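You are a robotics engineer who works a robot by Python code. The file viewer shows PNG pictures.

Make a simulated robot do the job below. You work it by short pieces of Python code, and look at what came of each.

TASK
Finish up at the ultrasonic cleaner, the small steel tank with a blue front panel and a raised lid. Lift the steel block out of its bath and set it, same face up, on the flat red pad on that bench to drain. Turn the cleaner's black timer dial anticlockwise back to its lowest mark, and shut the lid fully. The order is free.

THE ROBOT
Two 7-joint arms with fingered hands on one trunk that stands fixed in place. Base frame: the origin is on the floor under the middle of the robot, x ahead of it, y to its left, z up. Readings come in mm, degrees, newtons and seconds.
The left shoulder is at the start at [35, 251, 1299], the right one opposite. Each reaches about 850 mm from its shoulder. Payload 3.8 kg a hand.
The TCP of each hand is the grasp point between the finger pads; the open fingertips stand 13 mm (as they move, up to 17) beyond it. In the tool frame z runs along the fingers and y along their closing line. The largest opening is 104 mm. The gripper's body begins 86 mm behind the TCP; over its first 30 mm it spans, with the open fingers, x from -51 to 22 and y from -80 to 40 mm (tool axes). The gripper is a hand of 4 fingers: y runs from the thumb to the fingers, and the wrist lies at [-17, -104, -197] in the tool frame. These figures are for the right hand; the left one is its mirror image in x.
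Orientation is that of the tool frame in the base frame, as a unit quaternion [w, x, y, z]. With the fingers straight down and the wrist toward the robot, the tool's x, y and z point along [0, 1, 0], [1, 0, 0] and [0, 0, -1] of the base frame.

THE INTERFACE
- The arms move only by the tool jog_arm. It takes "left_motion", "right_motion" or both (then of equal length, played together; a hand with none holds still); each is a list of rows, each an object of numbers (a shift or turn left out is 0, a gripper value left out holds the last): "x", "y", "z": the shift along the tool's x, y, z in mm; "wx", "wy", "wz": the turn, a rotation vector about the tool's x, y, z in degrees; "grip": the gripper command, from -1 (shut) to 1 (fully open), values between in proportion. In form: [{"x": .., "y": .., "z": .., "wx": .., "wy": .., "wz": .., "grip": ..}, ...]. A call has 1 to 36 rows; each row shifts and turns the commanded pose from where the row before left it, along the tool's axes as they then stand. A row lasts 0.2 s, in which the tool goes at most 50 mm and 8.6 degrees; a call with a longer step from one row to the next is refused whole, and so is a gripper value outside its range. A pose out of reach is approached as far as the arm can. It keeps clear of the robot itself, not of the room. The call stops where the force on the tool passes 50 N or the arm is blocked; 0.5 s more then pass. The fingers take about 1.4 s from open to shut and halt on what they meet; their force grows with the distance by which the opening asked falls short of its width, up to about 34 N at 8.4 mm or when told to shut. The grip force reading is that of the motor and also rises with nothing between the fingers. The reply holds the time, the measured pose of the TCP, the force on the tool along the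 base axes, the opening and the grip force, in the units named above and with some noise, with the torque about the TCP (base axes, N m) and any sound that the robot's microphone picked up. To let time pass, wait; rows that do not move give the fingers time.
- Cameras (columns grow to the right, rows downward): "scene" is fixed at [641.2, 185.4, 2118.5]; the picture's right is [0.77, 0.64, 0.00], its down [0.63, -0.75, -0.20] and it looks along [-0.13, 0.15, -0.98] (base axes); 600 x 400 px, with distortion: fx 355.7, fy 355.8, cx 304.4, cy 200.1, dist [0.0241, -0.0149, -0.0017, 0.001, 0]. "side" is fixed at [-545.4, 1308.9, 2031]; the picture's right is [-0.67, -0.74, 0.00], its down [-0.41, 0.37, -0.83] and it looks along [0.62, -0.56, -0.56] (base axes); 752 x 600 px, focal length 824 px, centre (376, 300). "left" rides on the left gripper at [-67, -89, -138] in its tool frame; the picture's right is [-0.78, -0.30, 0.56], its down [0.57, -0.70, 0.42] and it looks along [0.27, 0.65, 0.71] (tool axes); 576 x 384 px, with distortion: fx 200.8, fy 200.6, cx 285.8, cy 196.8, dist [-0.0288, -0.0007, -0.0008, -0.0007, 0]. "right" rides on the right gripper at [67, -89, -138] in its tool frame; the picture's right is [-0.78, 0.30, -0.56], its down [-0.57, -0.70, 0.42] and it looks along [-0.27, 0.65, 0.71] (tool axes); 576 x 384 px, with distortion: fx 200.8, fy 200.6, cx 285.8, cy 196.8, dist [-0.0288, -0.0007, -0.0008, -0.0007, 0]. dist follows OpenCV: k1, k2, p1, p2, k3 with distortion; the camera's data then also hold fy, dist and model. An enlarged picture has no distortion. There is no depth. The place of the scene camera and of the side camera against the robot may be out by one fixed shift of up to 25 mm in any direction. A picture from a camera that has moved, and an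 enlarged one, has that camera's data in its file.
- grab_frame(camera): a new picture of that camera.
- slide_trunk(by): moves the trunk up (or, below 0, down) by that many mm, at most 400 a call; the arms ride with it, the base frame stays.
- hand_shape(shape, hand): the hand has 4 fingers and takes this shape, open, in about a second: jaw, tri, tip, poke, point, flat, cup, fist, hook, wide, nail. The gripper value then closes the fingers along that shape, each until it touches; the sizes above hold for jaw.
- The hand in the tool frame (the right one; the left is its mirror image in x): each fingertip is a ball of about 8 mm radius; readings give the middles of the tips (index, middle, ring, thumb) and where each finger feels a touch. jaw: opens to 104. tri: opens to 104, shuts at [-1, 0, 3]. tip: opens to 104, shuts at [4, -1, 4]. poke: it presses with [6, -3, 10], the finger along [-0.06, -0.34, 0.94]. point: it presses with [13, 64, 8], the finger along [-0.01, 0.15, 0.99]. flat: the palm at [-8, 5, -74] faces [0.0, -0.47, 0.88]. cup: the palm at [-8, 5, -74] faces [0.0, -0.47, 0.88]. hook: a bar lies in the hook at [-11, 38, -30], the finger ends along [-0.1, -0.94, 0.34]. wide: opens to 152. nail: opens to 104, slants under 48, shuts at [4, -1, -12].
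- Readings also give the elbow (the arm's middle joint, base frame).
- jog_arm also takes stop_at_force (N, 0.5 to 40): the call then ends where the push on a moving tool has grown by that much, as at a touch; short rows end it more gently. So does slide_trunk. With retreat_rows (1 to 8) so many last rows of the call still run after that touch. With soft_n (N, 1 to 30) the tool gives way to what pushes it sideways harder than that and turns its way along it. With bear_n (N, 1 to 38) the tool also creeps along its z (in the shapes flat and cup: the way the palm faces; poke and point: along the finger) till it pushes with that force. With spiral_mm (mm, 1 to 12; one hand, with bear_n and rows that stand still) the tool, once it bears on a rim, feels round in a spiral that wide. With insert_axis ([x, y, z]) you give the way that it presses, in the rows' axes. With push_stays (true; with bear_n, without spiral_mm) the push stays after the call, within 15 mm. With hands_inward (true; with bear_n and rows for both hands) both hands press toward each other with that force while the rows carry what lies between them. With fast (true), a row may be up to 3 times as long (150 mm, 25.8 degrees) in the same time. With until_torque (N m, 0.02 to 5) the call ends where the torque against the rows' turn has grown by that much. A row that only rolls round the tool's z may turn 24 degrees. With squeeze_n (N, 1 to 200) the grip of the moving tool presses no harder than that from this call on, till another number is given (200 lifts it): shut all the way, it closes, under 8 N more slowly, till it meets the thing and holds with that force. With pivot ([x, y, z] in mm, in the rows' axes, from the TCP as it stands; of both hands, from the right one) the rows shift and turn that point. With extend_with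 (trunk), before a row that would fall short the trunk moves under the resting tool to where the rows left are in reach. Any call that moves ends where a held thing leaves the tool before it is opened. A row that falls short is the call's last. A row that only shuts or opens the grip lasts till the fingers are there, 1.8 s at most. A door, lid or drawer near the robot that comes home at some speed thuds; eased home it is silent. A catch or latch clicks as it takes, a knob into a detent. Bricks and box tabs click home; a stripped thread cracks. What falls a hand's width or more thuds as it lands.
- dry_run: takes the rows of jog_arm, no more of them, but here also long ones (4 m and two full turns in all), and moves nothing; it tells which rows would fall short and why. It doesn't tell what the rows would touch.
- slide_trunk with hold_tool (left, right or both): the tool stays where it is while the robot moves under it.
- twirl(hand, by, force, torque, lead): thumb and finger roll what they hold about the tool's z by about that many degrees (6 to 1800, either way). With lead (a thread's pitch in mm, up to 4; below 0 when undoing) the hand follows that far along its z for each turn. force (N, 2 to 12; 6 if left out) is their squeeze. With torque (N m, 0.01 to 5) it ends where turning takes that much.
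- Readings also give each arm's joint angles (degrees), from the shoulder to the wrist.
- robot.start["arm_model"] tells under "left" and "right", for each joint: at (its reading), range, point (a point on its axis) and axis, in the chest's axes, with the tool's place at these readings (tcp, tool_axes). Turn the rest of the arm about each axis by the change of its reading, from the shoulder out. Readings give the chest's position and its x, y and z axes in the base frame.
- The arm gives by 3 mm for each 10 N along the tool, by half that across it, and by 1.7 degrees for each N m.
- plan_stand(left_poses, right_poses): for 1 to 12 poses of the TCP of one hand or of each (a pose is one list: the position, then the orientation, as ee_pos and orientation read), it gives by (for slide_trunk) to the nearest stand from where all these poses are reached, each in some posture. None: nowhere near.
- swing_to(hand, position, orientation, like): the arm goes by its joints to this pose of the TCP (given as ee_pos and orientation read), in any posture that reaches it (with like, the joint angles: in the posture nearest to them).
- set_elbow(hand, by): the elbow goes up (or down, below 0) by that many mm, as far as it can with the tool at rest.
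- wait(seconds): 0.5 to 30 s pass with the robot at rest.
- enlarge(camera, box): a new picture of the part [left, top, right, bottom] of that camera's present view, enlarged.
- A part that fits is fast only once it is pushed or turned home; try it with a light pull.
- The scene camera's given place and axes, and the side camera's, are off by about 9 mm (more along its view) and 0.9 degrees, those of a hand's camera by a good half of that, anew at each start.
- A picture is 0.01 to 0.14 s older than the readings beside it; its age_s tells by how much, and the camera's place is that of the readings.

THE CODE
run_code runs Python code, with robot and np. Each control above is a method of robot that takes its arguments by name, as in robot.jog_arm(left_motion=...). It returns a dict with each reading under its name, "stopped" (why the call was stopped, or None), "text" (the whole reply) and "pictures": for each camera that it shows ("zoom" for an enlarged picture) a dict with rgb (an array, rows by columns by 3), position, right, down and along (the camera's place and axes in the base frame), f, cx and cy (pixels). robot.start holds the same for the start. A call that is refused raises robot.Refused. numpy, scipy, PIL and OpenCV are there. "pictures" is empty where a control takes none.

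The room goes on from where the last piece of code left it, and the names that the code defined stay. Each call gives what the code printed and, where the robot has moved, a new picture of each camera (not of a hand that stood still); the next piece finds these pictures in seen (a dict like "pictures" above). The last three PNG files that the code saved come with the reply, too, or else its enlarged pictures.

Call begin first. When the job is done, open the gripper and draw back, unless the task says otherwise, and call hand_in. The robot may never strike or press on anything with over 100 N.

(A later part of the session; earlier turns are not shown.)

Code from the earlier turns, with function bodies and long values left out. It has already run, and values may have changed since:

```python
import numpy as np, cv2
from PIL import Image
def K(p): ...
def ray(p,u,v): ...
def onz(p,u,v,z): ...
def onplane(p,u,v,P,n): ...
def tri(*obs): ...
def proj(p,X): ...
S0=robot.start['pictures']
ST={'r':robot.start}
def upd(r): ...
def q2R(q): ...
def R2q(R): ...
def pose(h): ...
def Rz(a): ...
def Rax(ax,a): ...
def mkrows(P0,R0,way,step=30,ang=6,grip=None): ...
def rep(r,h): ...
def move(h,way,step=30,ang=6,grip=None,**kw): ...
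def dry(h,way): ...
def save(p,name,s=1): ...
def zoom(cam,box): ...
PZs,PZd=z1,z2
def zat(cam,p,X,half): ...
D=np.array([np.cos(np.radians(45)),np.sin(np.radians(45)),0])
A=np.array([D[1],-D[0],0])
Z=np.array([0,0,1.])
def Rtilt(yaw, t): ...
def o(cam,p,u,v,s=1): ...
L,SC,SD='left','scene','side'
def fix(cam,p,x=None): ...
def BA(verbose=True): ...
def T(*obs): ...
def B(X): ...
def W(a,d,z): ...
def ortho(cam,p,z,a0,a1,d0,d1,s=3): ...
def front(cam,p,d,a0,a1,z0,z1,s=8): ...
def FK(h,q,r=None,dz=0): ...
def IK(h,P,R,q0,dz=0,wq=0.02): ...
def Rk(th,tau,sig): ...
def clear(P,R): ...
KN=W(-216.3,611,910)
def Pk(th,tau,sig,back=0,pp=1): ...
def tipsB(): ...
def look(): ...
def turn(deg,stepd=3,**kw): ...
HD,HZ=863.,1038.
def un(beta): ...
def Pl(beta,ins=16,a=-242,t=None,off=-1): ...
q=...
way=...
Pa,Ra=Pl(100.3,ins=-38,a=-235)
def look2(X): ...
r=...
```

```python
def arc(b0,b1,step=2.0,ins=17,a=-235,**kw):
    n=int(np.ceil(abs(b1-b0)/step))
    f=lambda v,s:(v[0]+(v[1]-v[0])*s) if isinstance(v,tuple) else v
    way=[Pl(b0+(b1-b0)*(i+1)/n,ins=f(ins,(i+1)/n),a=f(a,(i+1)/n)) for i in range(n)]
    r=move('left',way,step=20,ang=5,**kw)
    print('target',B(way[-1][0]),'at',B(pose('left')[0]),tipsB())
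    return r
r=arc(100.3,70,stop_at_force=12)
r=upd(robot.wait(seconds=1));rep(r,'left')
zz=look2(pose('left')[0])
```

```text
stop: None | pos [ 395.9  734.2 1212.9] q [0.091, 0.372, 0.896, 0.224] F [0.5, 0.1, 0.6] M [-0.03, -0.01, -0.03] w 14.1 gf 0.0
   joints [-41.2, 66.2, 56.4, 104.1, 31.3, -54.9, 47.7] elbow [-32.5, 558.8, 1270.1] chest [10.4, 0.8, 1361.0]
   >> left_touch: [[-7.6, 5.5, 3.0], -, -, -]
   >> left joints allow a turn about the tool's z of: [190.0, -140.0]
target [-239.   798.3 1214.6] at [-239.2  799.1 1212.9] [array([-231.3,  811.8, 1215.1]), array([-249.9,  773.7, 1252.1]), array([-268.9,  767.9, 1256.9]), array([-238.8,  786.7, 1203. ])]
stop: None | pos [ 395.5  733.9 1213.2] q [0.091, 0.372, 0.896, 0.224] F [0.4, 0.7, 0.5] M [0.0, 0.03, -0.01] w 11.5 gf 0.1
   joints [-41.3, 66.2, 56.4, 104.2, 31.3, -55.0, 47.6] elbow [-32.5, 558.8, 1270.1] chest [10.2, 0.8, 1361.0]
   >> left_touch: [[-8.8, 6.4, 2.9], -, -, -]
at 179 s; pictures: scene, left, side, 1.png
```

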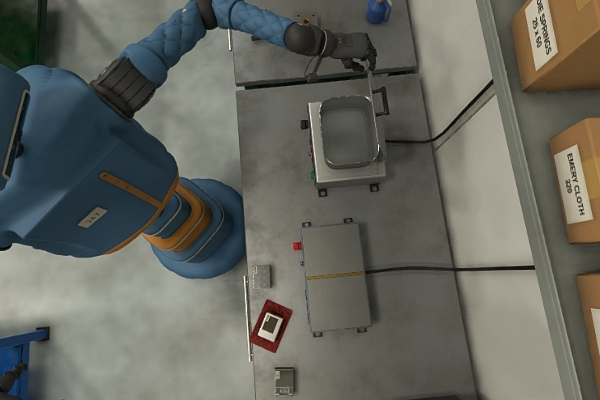

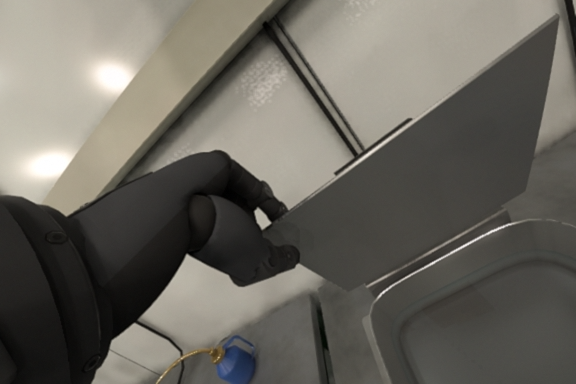

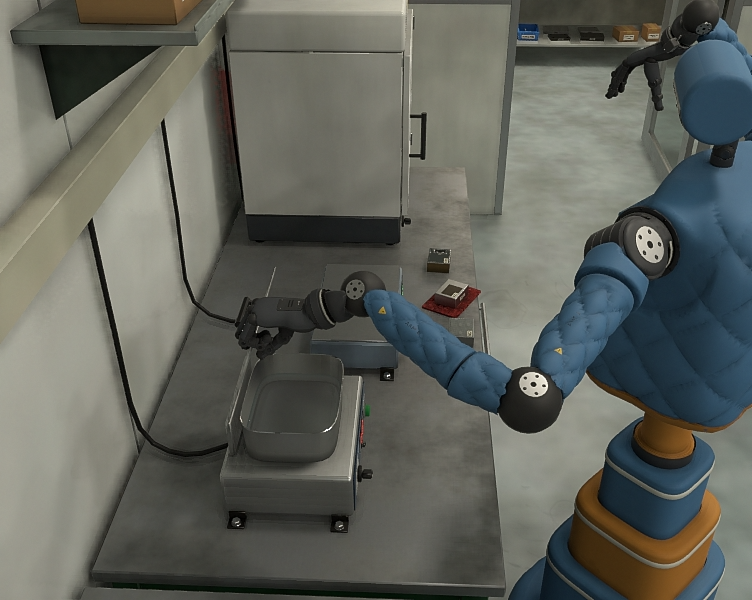

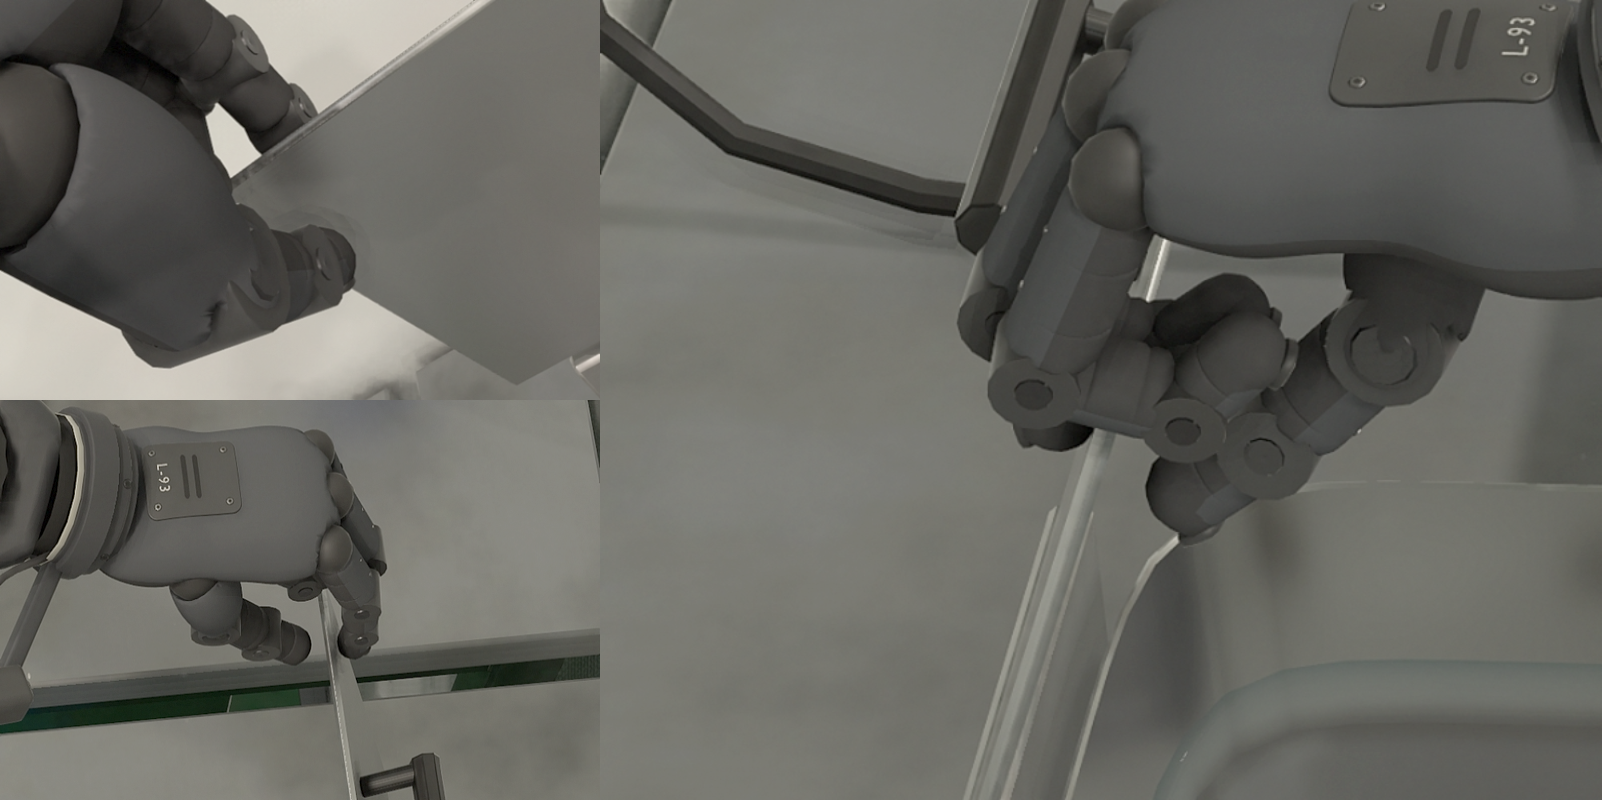

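```python
r=arc(70,44,stop_at_force=10)
if not r['stopped']:
    r=arc(44,20,ins=(17,16),a=(-235,-239),stop_at_force=10)
r=upd(robot.wait(seconds=1));rep(r,'left')
zz=look2(pose('left')[0])
```

```text
stop: None | pos [ 346.7  682.2 1168.6] q [0.142, 0.355, 0.858, 0.343] F [-0.6, 0.0, 0.9] M [0.03, -0.02, 0.02] w 14.0 gf 0.0
   joints [-38.2, 41.6, 48.8, 121.7, 0.1, -44.7, 55.8] elbow [-100.0, 482.0, 1170.3] chest [8.7, 0.6, 1360.9]
   >> left_touch: [[-7.8, 5.2, 4.4], -, -, -]
   >> left joints allow a turn about the tool's z of: [30.0, -360.0]
target [-239.   727.9 1168.7] at [-237.2  727.5 1168.6] [array([-229.6,  740.5, 1174.9]), array([-248. ,  692.5, 1199.5]), array([-267. ,  685.6, 1202.5]), array([-236.7,  718.2, 1155.7])]
stop: None | pos [ 313.6  658.  1103.9] q [0.187, 0.334, 0.808, 0.447] F [-0.4, -0.2, 1.1] M [0.0, 0.01, -0.01] w 11.8 gf 0.1
   joints [-27.5, 13.5, 45.3, 117.3, -31.7, -15.5, 59.7] elbow [-103.5, 345.6, 1080.1] chest [10.2, -0.8, 1359.9]
   >> left joints allow a turn about the tool's z of: [70.0, -40.0]
target [-243.   685.9 1103.1] at [-243.5  687.  1103.9] [array([-236. ,  697.9, 1112.3]), array([-254.4,  645.4, 1125. ]), array([-273.4,  638.1, 1126.2]), array([-243. ,  681.2, 1089.1])]
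stop: None | pos [ 313.7  658.1 1104. ] q [0.187, 0.334, 0.808, 0.447] F [0.4, -0.6, 0.1] M [-0.02, -0.04, 0.02] w 11.8 gf 0.1
   joints [-27.5, 13.5, 45.3, 117.3, -31.7, -15.5, 59.7] elbow [-101.4, 344.6, 1078.3] chest [10.2, -0.8, 1359.9]
at 188 s; pictures: scene, left, side, 1.png
```

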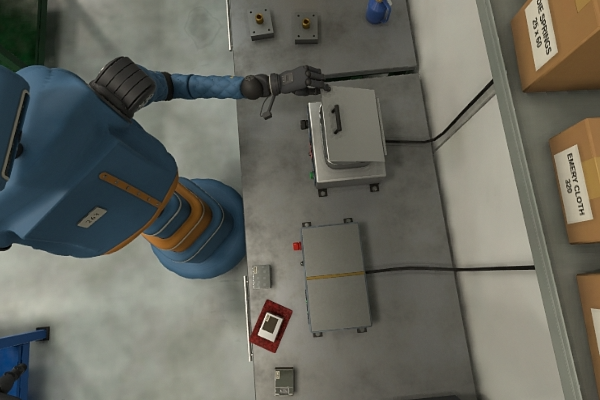

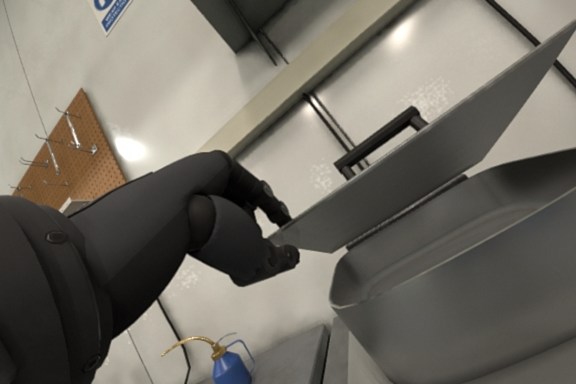

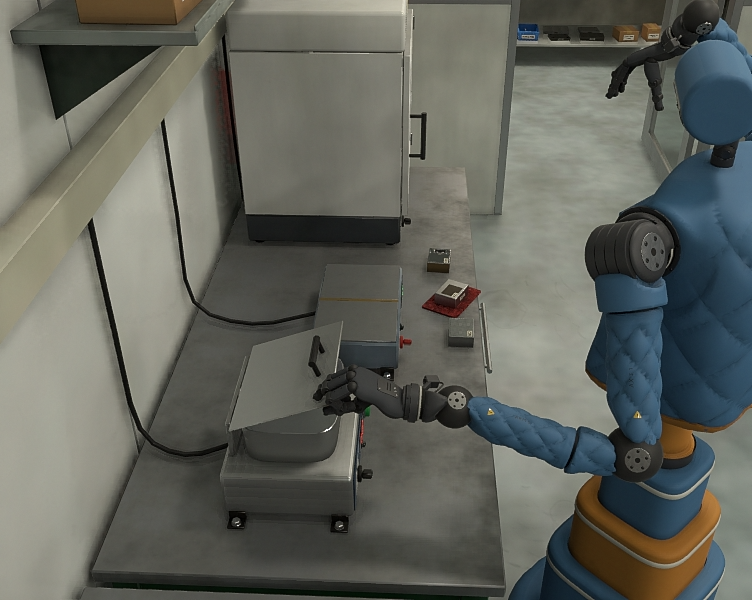

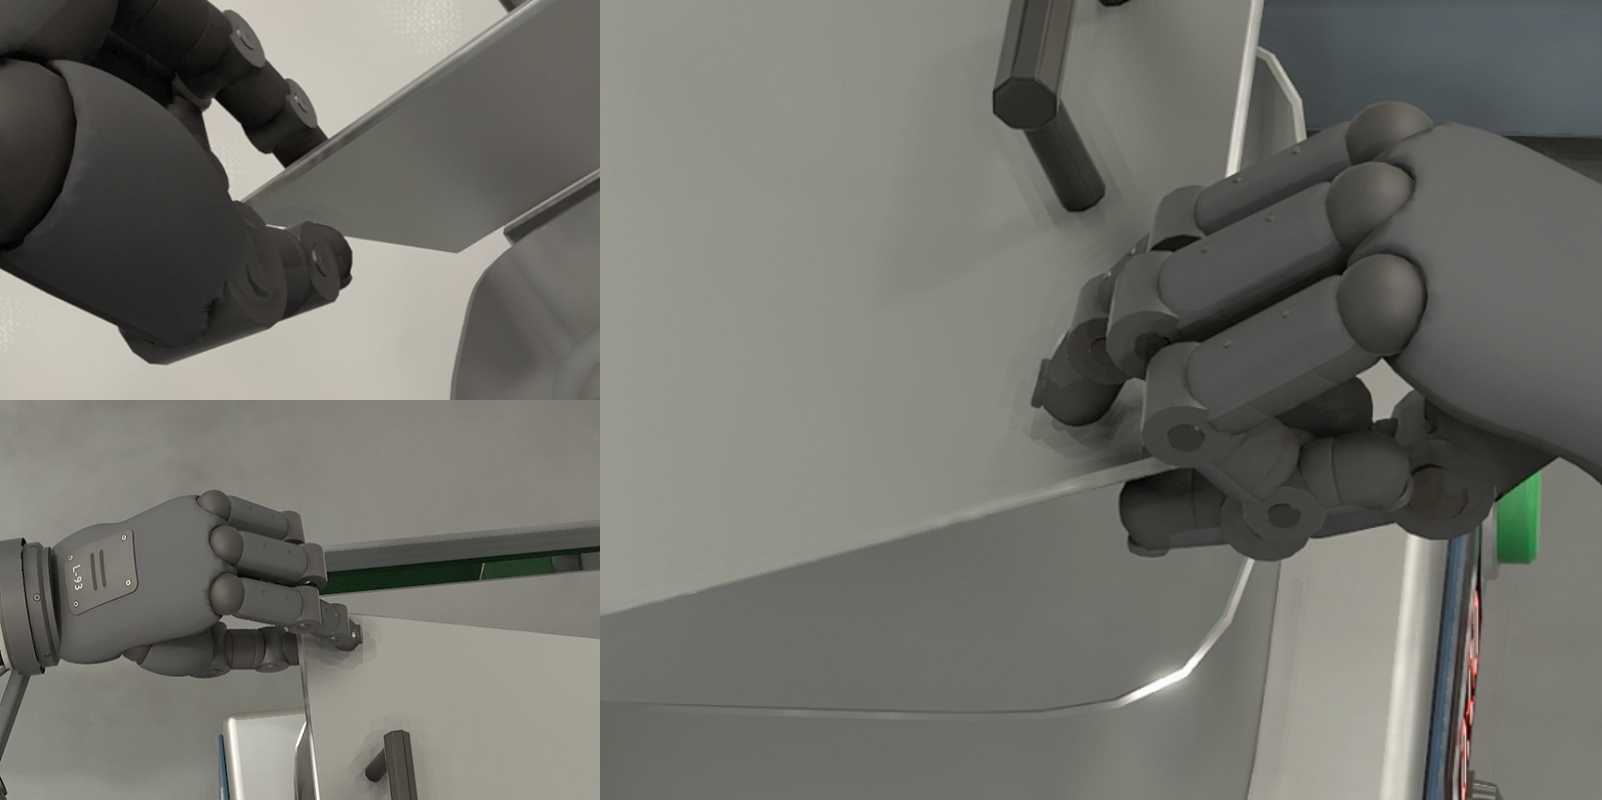

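```python
r=arc(20,8,step=1.2,ins=(16,12),a=(-239,-245),stop_at_force=5)
if not r['stopped']:
    r=arc(8,-4,step=0.5,ins=12,a=-245,stop_at_force=4)
r=upd(robot.wait(seconds=0.6));rep(r,'left')
zz=look2(pose('left')[0])
```

```text
stop: None | pos [ 298.3  651.8 1066.2] q [0.206, 0.324, 0.778, 0.497] F [0.5, 0.5, 0.2] M [0.0, -0.03, 0.01] w 11.8 gf 0.0
   joints [-15.9, -1.3, 54.7, 108.3, -39.8, 8.9, 54.2] elbow [-49.9, 264.0, 1047.1] chest [10.3, -1.0, 1359.9]
   >> left joints allow a turn about the tool's z of: [280.0, -10.0]
target [-249.   672.4 1065.6] at [-250.   671.8 1066.2] [array([-242.3,  681.6, 1075.9]), array([-260.9,  627.9, 1082.1]), array([-279.9,  620.5, 1082.4]), array([-249.5,  667.9, 1050.8])]
stop: stopped in row 21 (left hand): the force on the tool changed by as much as was asked; the commanded pose now lies on the row's line, as far along as the tool got | pos [ 299.   649.4 1036.8] q [0.222, 0.308, 0.75, 0.541] F [0.6, 1.0, 3.2] M [0.0, -0.02, 0.02] w 14.8 gf 0.1
   joints [-13.5, -2.0, 54.4, 97.7, -11.4, 22.8, 23.5] elbow [-35.7, 260.5, 1042.9] chest [9.1, -1.0, 1359.0]
   >> left_touch: [[-8.1, 9.3, 6.7], -, -, -]
   >> left joints allow a turn about the tool's z of: [110.0, 0.0]
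   >> stopped in row 21 (left hand): the force on the tool changed by as much as was asked; the commanded pose now lies on the row's line, as far along as the tool got
target [-249.   671.  1025.6] at [-247.8  670.6 1036.8] [array([-240. ,  679. , 1049.1]), array([-258.3,  625.1, 1047.6]), array([-277.2,  617.6, 1047. ]), array([-247.3,  668.5, 1021.1])]
stop: None | pos [ 299.1  649.5 1037.1] q [0.222, 0.308, 0.75, 0.541] F [0.7, 1.5, 5.0] M [0.01, -0.05, 0.0] w 14.2 gf 0.0
   joints [-13.5, -2.0, 54.4, 97.8, -11.4, 22.8, 23.5] elbow [-35.7, 260.5, 1042.9] chest [9.0, -1.0, 1359.0]
   >> left_touch: [[-7.8, 9.1, 5.4], -, -, -]
at 196 s; pictures: scene, left, side, 1.png
```

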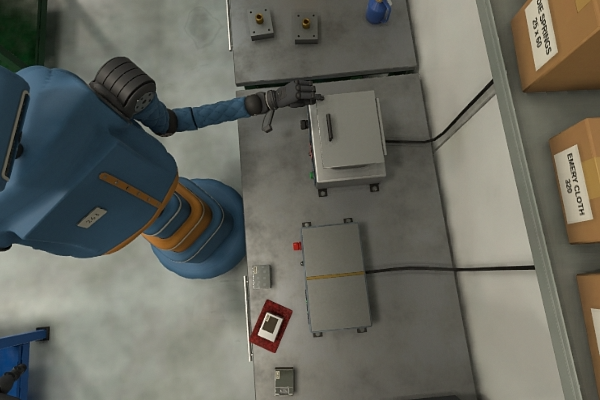

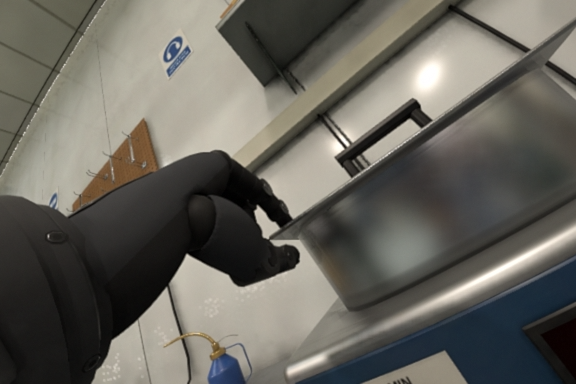

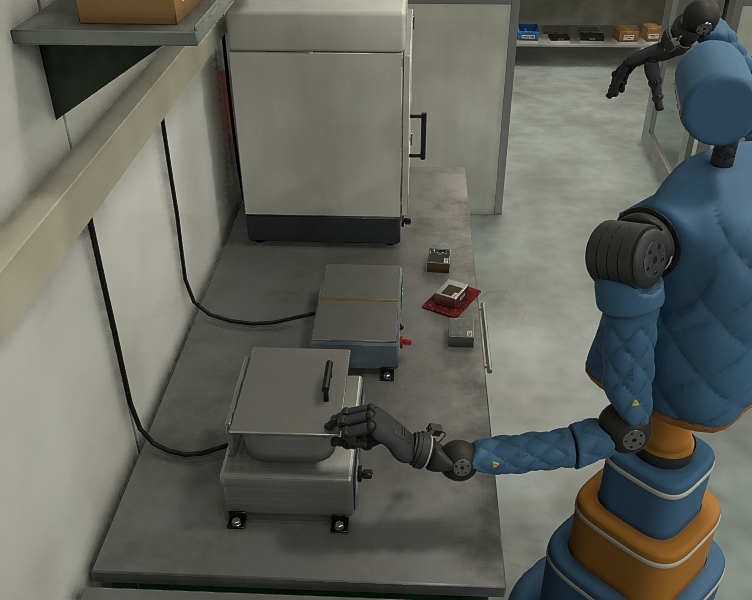

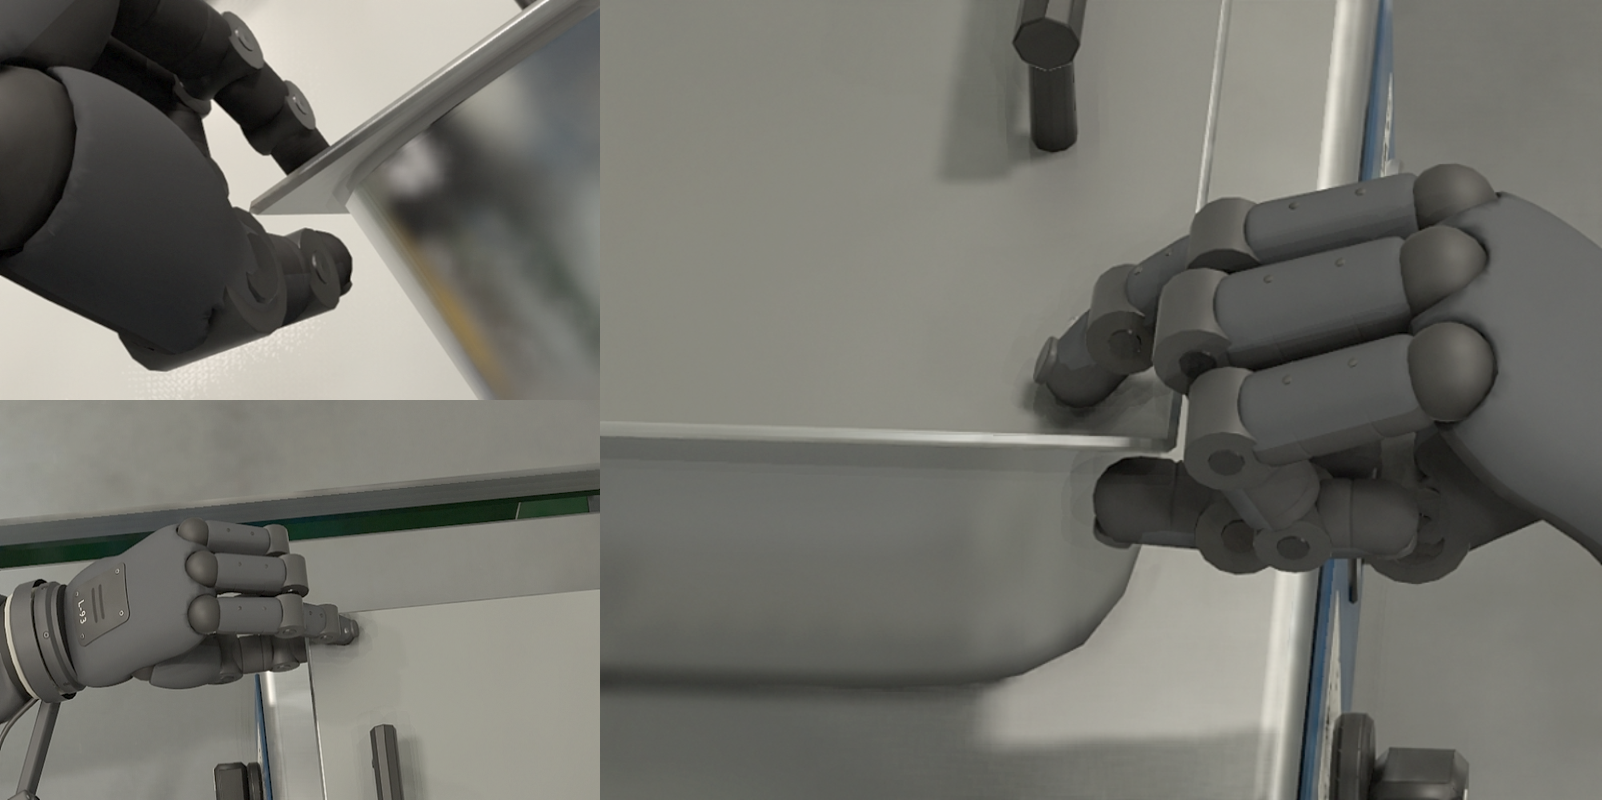

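```python
r=upd(robot.jog_arm(left_motion=[{'grip':w/52-1} for w in (18,26,34,40)]+[{},{}]));rep(r,'left');print(tipsB())
P,R=pose('left')
r=move('left',[(P-D*50-A*10,R)],step=4,stop_at_force=4)
P,R=pose('left')
r=move('left',[(W(-230,590,1055),Rtilt(45,62))],step=10,ang=3)
p=robot.grab_frame(camera='left')['pictures']['left'];print(B(p['position']))
z1=zat('left',p,W(-150,672,1036),75)
sl=zoom('scene',[295,80,405,200]);dl_=zoom('side',[210,335,390,500])
save(z1,'1.png',2);save(sl,'2.png',2);save(dl_,'3.png',1.5)
```

```text
stop: None | pos [ 299.   649.5 1037.1] q [0.223, 0.309, 0.75, 0.54] F [-0.3, 0.5, -0.6] M [0.0, 0.0, 0.02] w 38.8 gf 0.1
   joints [-13.5, -2.1, 54.4, 97.8, -11.4, 22.7, 23.5] elbow [-37.2, 261.5, 1041.4] chest [9.2, -0.6, 1359.0]
   >> left joints allow a turn about the tool's z of: [100.0, 0.0]
[array([-239.2,  682.8, 1061.3]), array([-258.5,  625.3, 1047.9]), array([-277.5,  617.7, 1047.4]), array([-248.4,  664.5, 1008.8])]
stop: None | pos [ 256.2  621.8 1036.2] q [0.222, 0.309, 0.75, 0.541] F [-1.0, -0.3, 0.3] M [-0.01, 0.01, 0.01] w 38.8 gf 0.0
   joints [-26.3, -2.4, 47.5, 103.5, 14.6, 25.7, 4.1] elbow [-104.8, 259.0, 1062.2] chest [8.9, -0.8, 1359.3]
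   >> left joints allow a turn about the tool's z of: [90.0, -10.0]
stop: None | pos [ 255.7  581.3 1053.4] q [0.196, 0.329, 0.791, 0.477] F [0.4, 0.3, 0.6] M [0.03, 0.0, 0.0] w 38.8 gf 0.1
   joints [-47.1, 13.1, 28.4, 120.2, 85.8, 33.8, -55.9] elbow [-186.4, 338.6, 1132.7] chest [8.9, -0.6, 1359.2]
   >> left joints allow a turn about the tool's z of: [60.0, -60.0]
[-163.2  426.5 1039.7]
at 204 s; pictures: scene, left, side, 1.png, 2.png, 3.png
```

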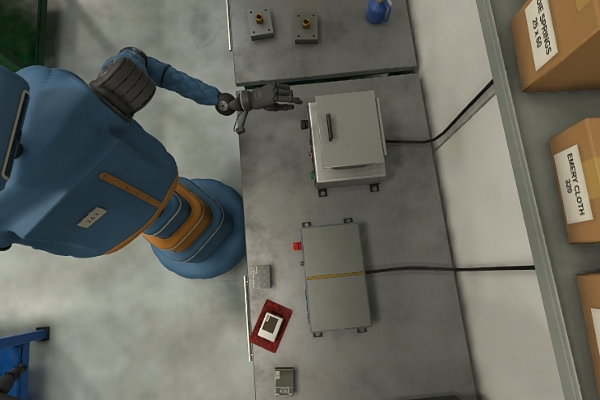

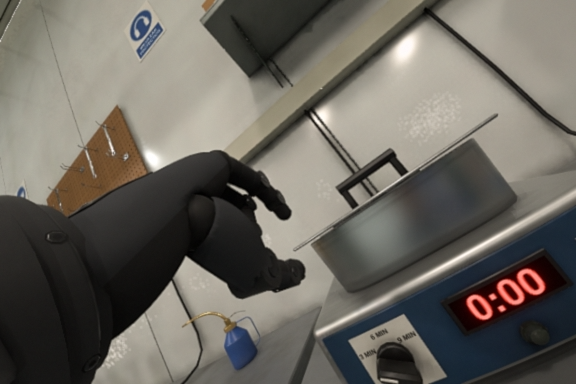

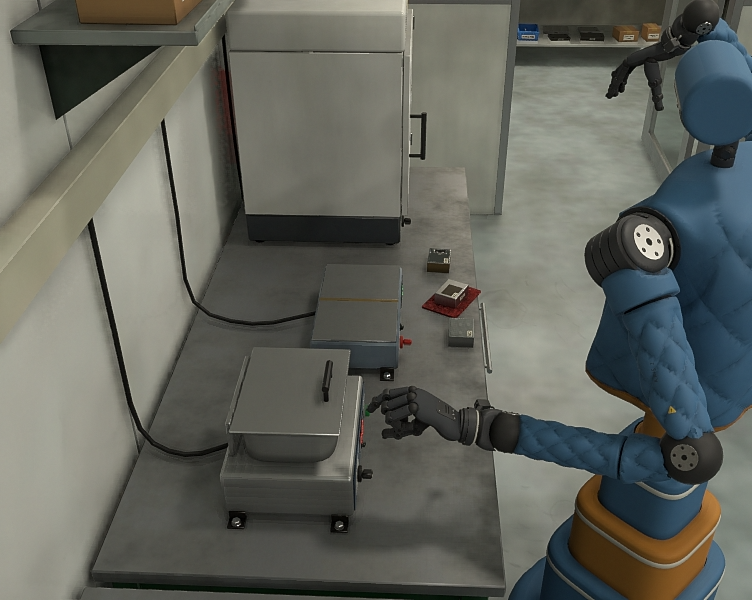

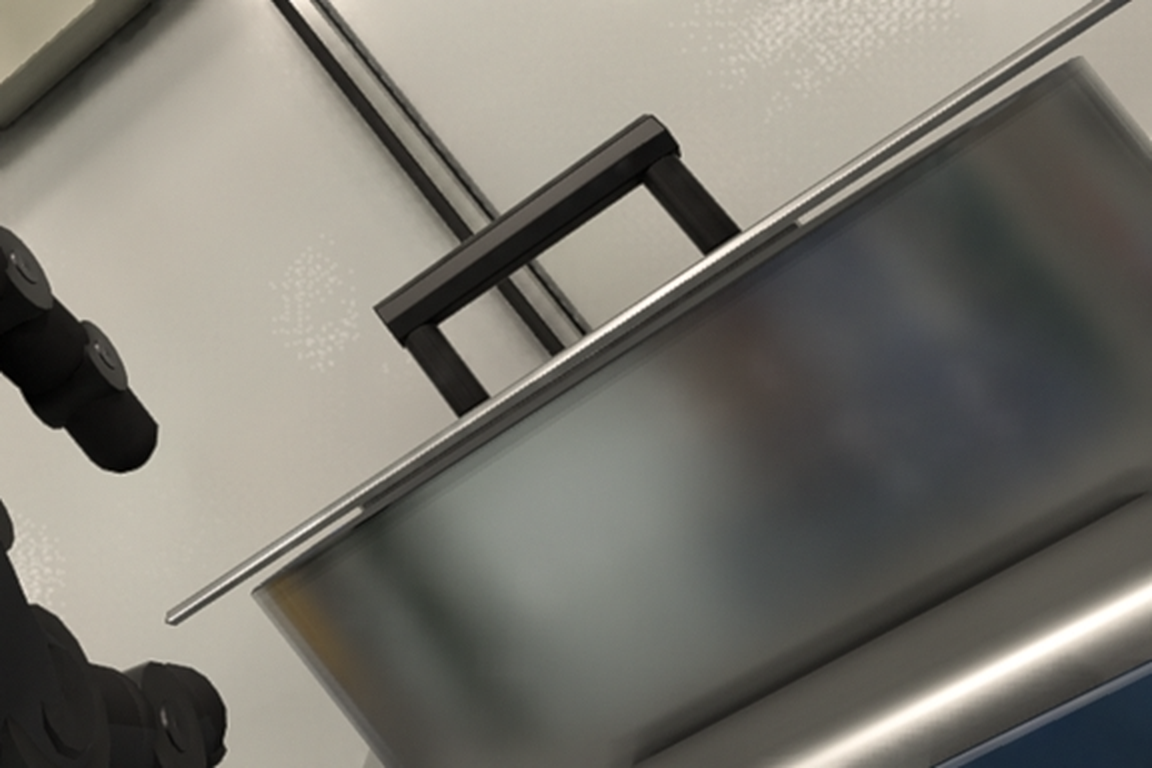

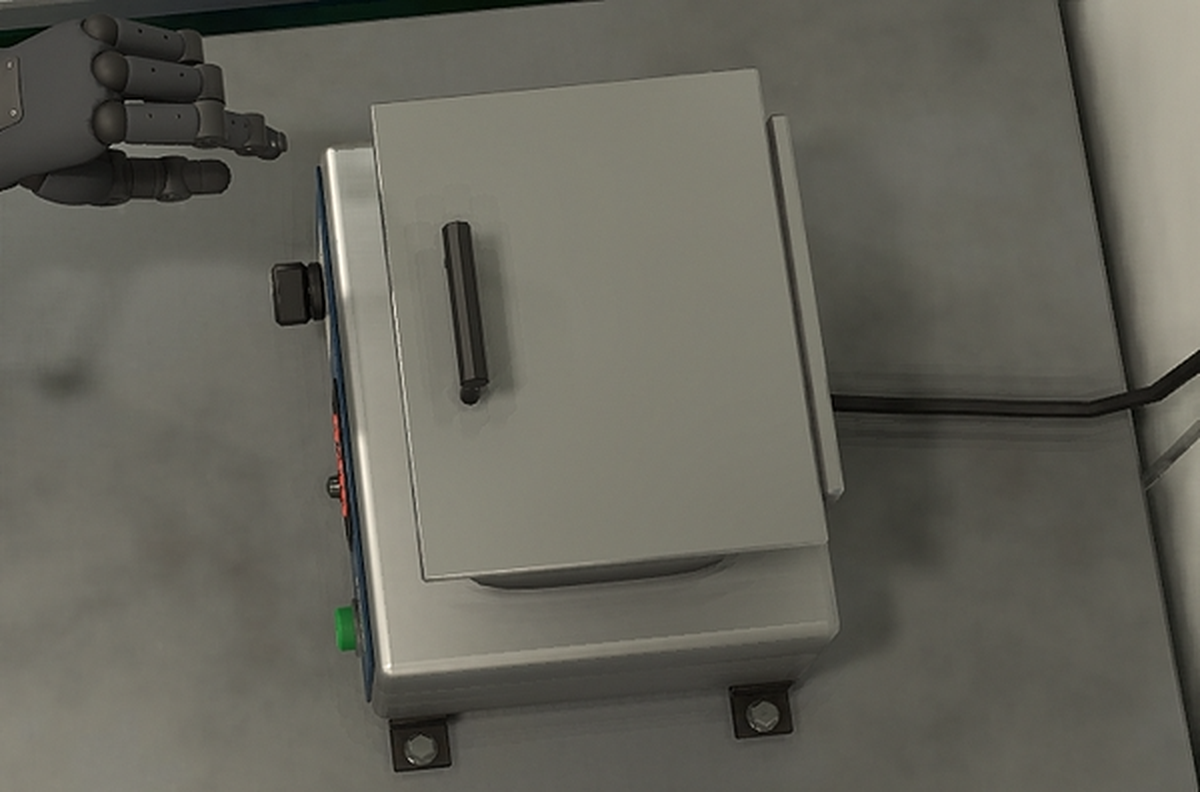

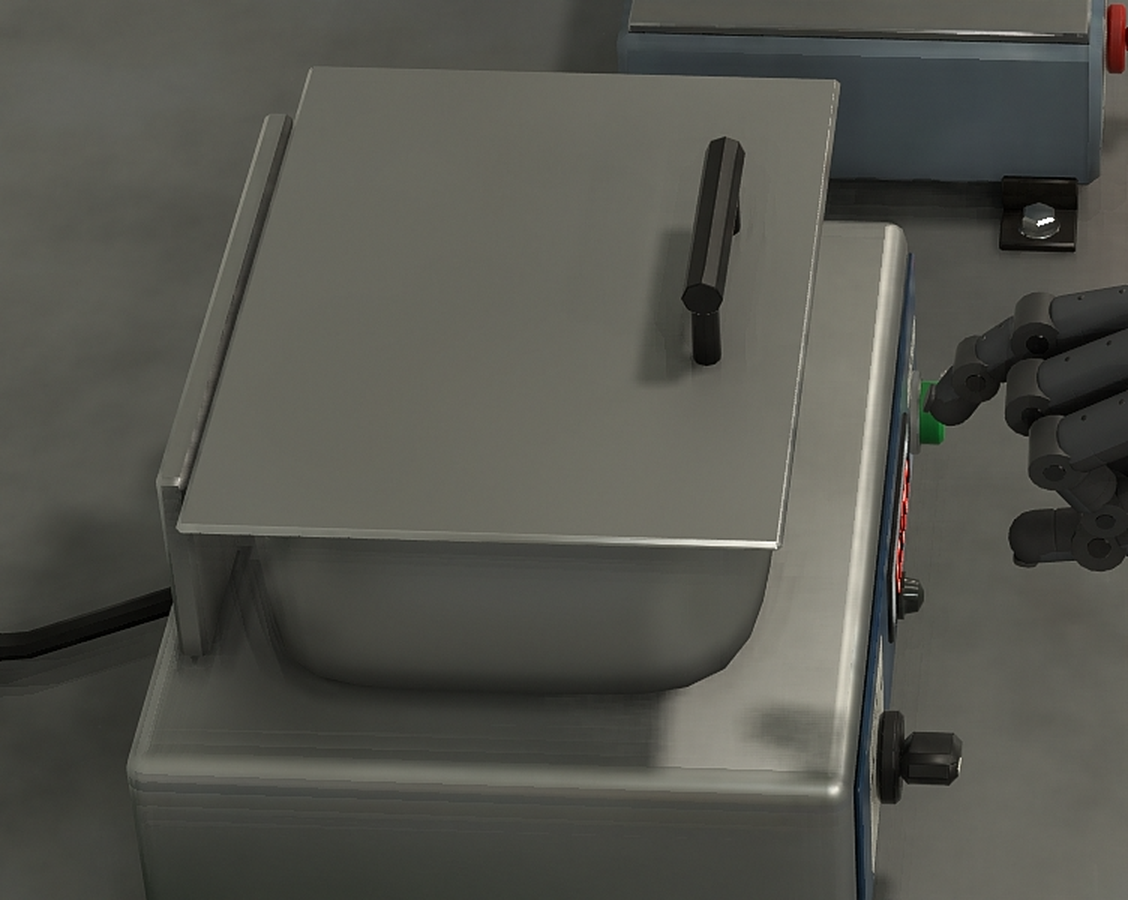

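```python
C={}
for n,ob in dict(front_near=[o(SC,sl,372,104,2),o(SD,dl_,778,544,1.5)],front_far=[o(SC,sl,424,579,2),o(SD,dl_,839,80,1.5)],
   back_near=[o(SC,sl,757,68,2),o(SD,dl_,178,527,1.5)],back_far=[o(SC,sl,829,542,2),o(SD,dl_,312,67,1.5)],
   sup_near=[o(SC,sl,779,115,2),o(SD,dl_,170,483,1.5)]).items():
    X,e=T(*ob);C[n]=B(X);print(n,B(X),e)
print('lid angle',np.degrees(np.arctan2(C['front_near'][2]+C['front_far'][2]-C['back_near'][2]-C['back_far'][2],2*192.6)))
z4=zat('left',p,W(-235,700,1036),32)
z5=zat('left',p,W(-40,700,1036),32)
save(z4,'1.png',2);save(z5,'2.png',2)
```

```text
front_near [-253.7  662.1 1042.6] [0.1 0.1]
front_far [  -6.7  661.3 1041. ] [0.3 0.3]
back_near [-254.   855.1 1041.3] [0.3 0.3]
back_far [  -6.   855.7 1039.2] [0.5 0.5]
sup_near [-229.5  863.3 1037.6] [0.6 0.6]
lid angle 0.45502926238930835
at 204 s; pictures: 1.png, 2.png
```

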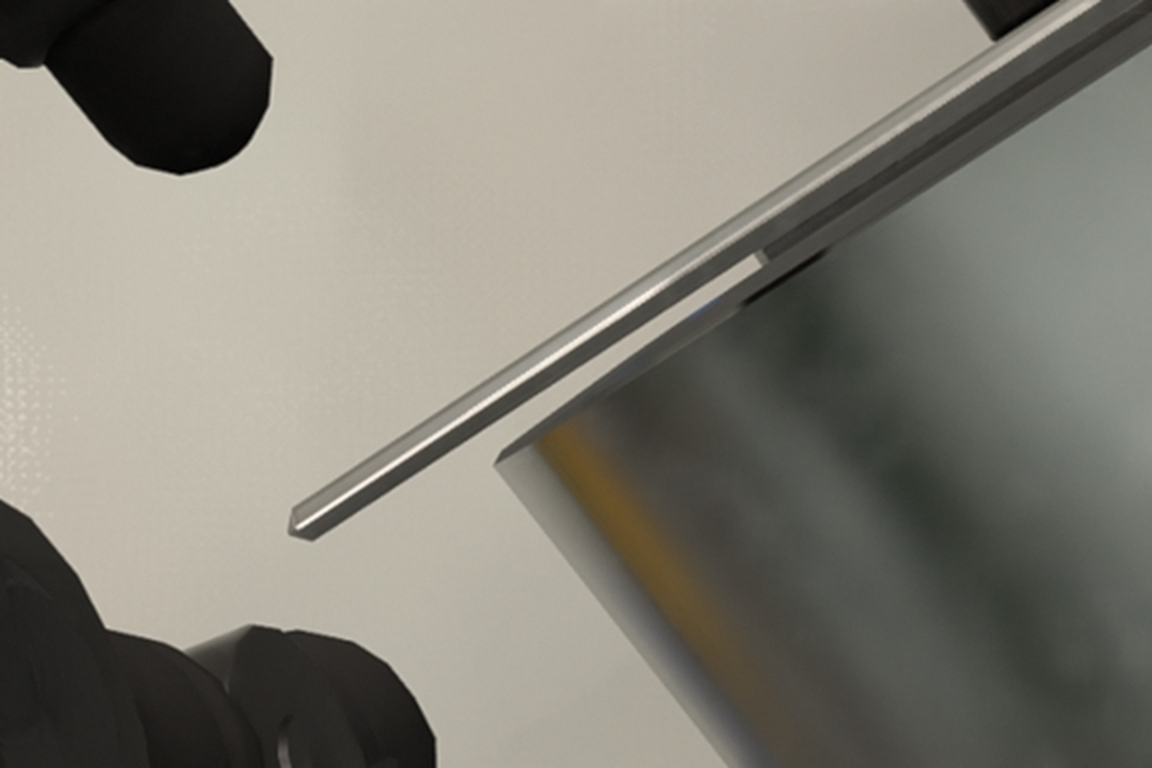

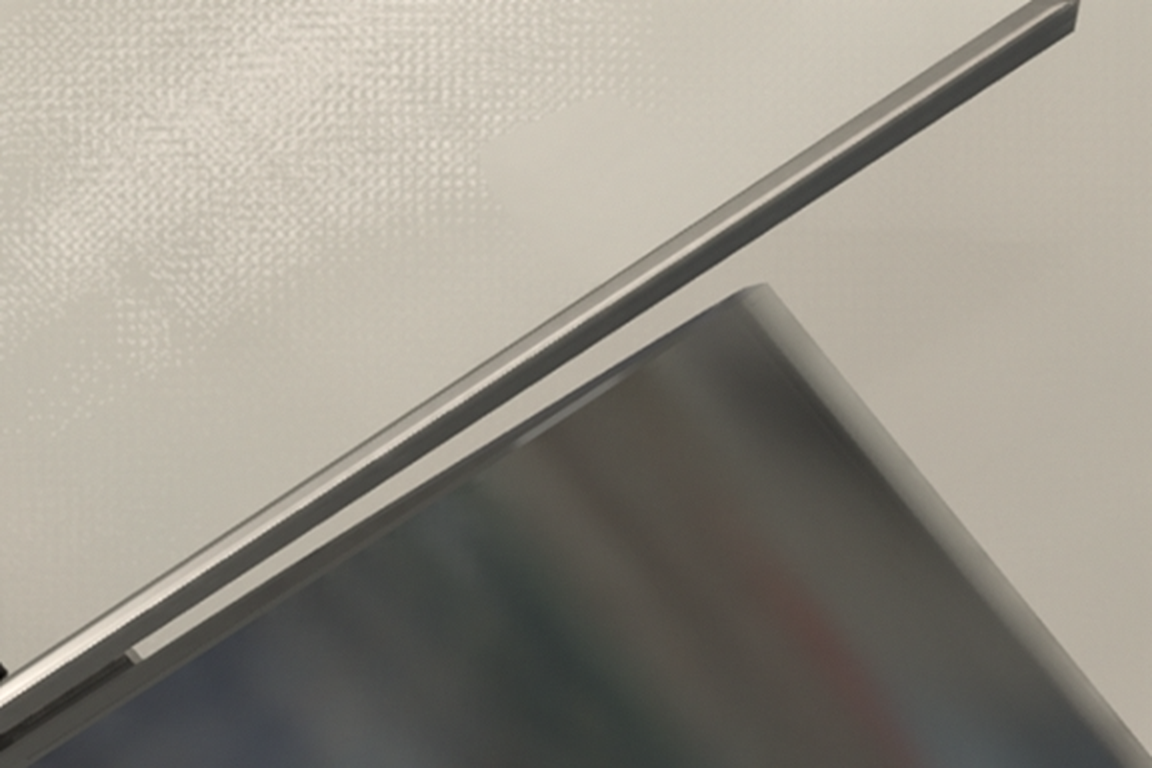

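```python
way=[(W(-300,560,1130),Rtilt(50,45)),(W(-360,540,1200),Rtilt(55,25))]
rr=dry('left',way)
if 'every row is in reach' in rr['text']:
    r=move('left',way,step=20,ang=4)
    r=upd(robot.hand_shape(shape='jaw',hand='left'))
    r=upd(robot.jog_arm(left_motion=[{'grip':1}],squeeze_n=200))
r=upd(robot.wait(seconds=3));rep(r,'left');rep(r,'right')
p=robot.grab_frame(camera='left')['pictures']['left']
z1=zat('left',p,KN,28)
z2=zoom('scene',[230,250,330,400]);z3=zoom('side',[400,230,520,380])
Image.fromarray(np.hstack([cv2.resize(np.array(z1['rgb']),(768,512)),front(L,z1,633.4,-250,-180,876,940)])).save('1.png')
Image.fromarray(np.hstack([PZs['rgb'],z2['rgb']])).save('2.png')
s0=S0['side']['rgb'];s1=robot.grab_frame(camera='side')['pictures']['side']['rgb']
Image.fromarray(np.hstack([s0,s1])).save('3.png')
```

```text
4 left hand would fall short: row 3, 4 (row 3: joint 1, 4, 5 at its end (1 is at the shoulder); short by 36.0 mm and 8.0 degrees; another posture of the arm reaches the last pose; with extend_with the robot looks for a place from which the rows are in reach)
left fingertips at the last pose, as now bent (base frame): [[149.0, 654.0, 1208.0], [105.0, 625.0, 1240.0], [86.0, 631.0, 1246.0], [112.0, 617.0, 1185.0]]
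stop: None | pos [ 255.7  581.2 1053.3] q [0.196, 0.329, 0.791, 0.477] F [-0.4, -0.5, -0.4] M [0.0, 0.01, 0.0] w 38.8 gf 0.0
   joints [-47.1, 13.2, 28.4, 120.1, 85.7, 33.9, -55.8] elbow [-186.4, 338.6, 1132.7] chest [8.9, -0.8, 1359.2]
stop: None | pos [ 378.9 -301.9 1389.9] q [-0.001, 0.707, 0.707, 0.0] F [0.4, -0.3, 0.4] M [0.0, 0.01, -0.02] w 103.7 gf 0.2
   joints [90.2, 60.3, -37.1, 124.5, -94.9, 115.2, -125.3] elbow [205.7, -522.4, 1382.6] chest [8.9, -0.8, 1359.2]
at 207 s; pictures: scene, side, 1.png, 2.png, 3.png
```

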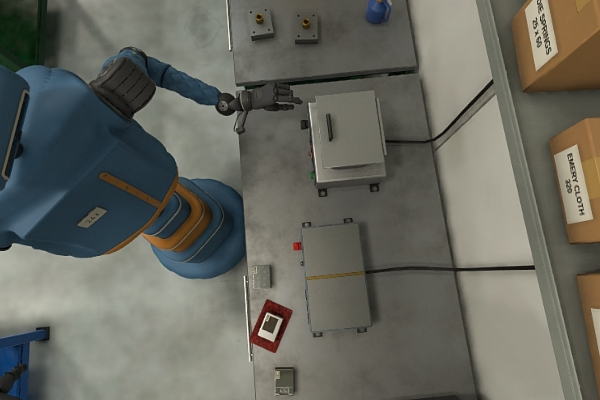

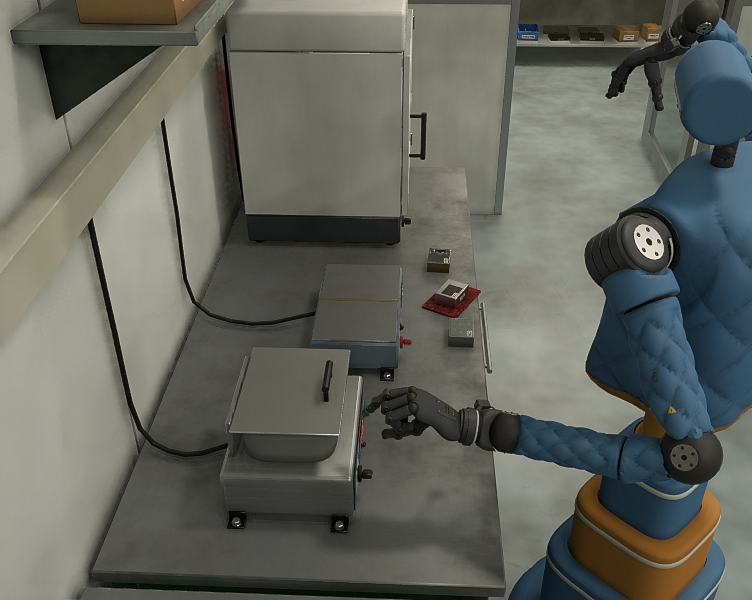

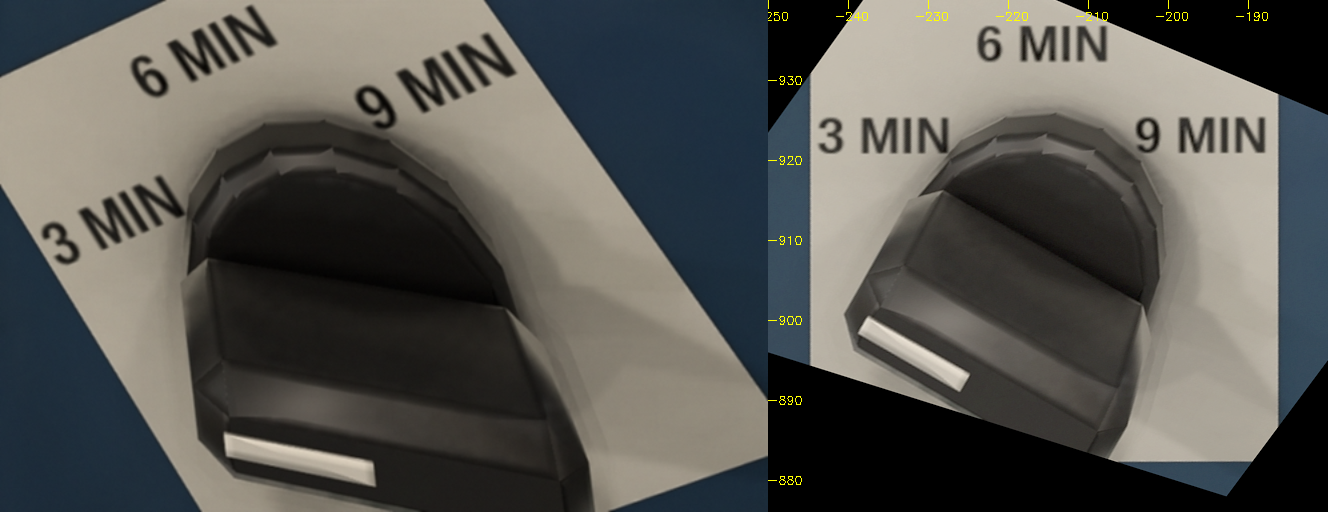

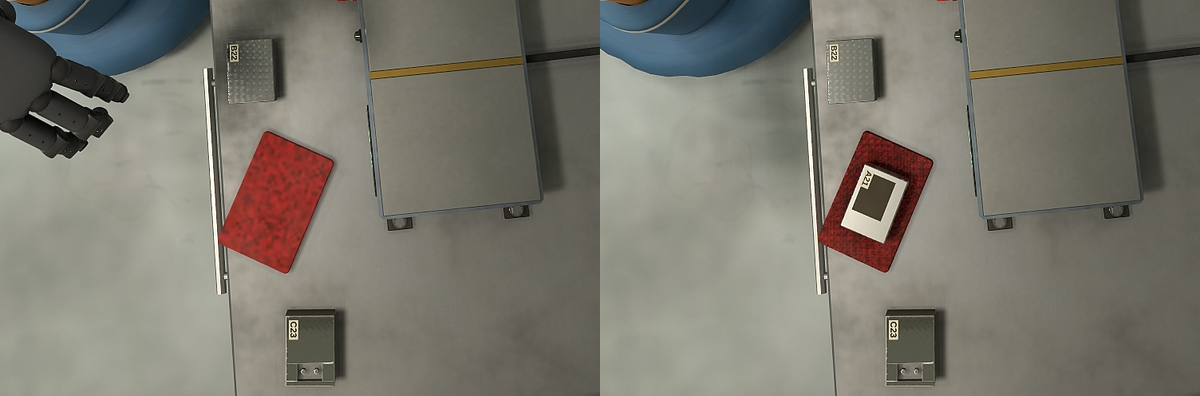

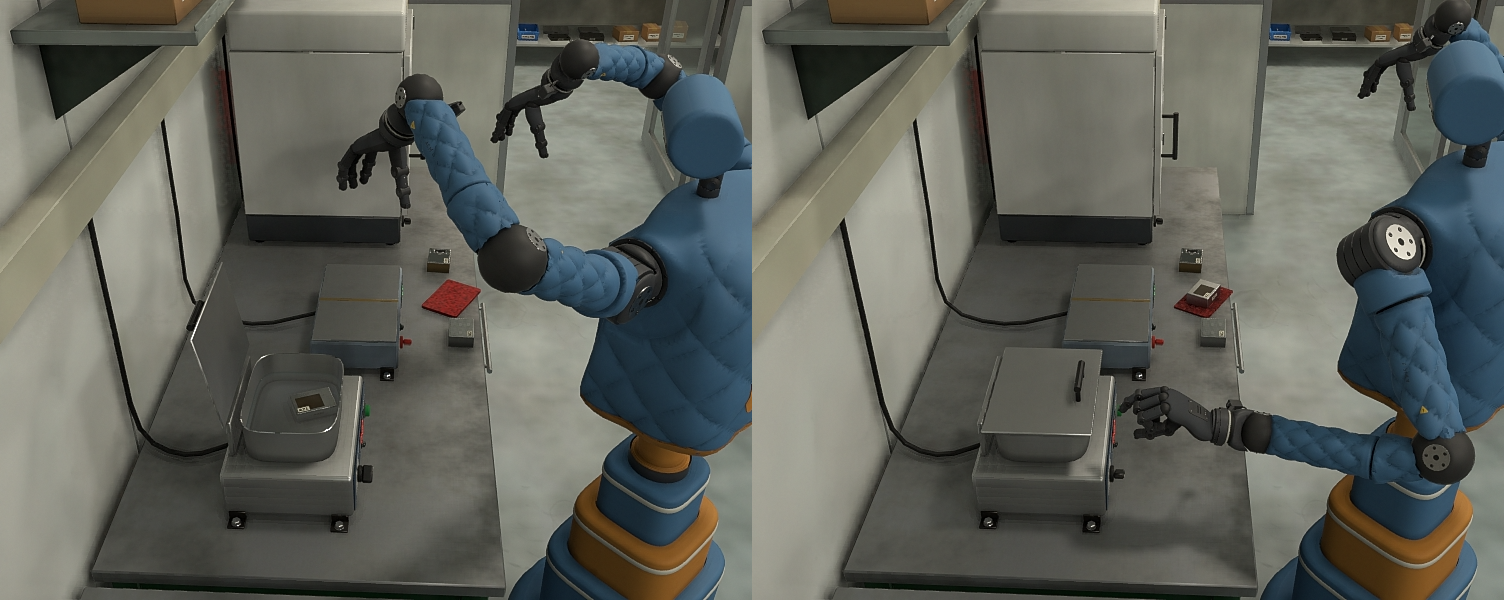

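```python
r=upd(robot.slide_trunk(by=180));rep(r,'left');rep(r,'right')
r=upd(robot.hand_shape(shape='jaw',hand='left'))
r=upd(robot.jog_arm(left_motion=[{'grip':1}],squeeze_n=200))
r=upd(robot.wait(seconds=3));rep(r,'left');print(tipsB())
d2=zoom('side',[210,335,390,500])
print('lid picture change',np.abs(np.array(d2['rgb'],float)-np.array(dl_['rgb'],float))[30:400,100:580].mean())
```

```text
stop: None | pos [ 256.5  581.7 1233.4] q [0.198, 0.328, 0.792, 0.474] F [0.0, 0.3, 0.3] M [-0.02, -0.02, -0.03] w 38.8 gf 0.0
   joints [-35.0, -3.9, 41.1, 119.8, 60.6, 11.8, -41.3] elbow [-147.8, 250.1, 1266.2] chest [1.7, 0.1, 1539.4]
stop: None | pos [ 380.  -300.5 1569.5] q [-0.001, 0.707, 0.707, 0.0] F [-0.4, -0.2, -0.4] M [0.01, -0.03, -0.01] w 103.7 gf 0.0
   joints [88.8, 59.6, -37.5, 123.3, -96.2, 114.8, -126.2] elbow [200.8, -519.0, 1557.7] chest [1.7, 0.1, 1539.4]
stop: None | pos [ 255.9  580.3 1233.4] q [0.199, 0.329, 0.792, 0.474] F [0.7, -0.2, -0.5] M [0.0, -0.01, -0.02] w 93.3 gf 0.1
   joints [-35.0, -3.9, 41.1, 119.9, 60.6, 11.8, -41.3] elbow [-147.8, 250.1, 1266.2] chest [1.7, 0.0, 1539.5]
[array([-217.6,  621.1, 1284.6]), array([-240.2,  621.9, 1283.5]), array([-264.7,  619.9, 1285.9]), array([-229.3,  563.2, 1180. ])]
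lid picture change 1.7648423423423423
at 214 s; pictures: scene, right, left, side, 277_zoom.png
```

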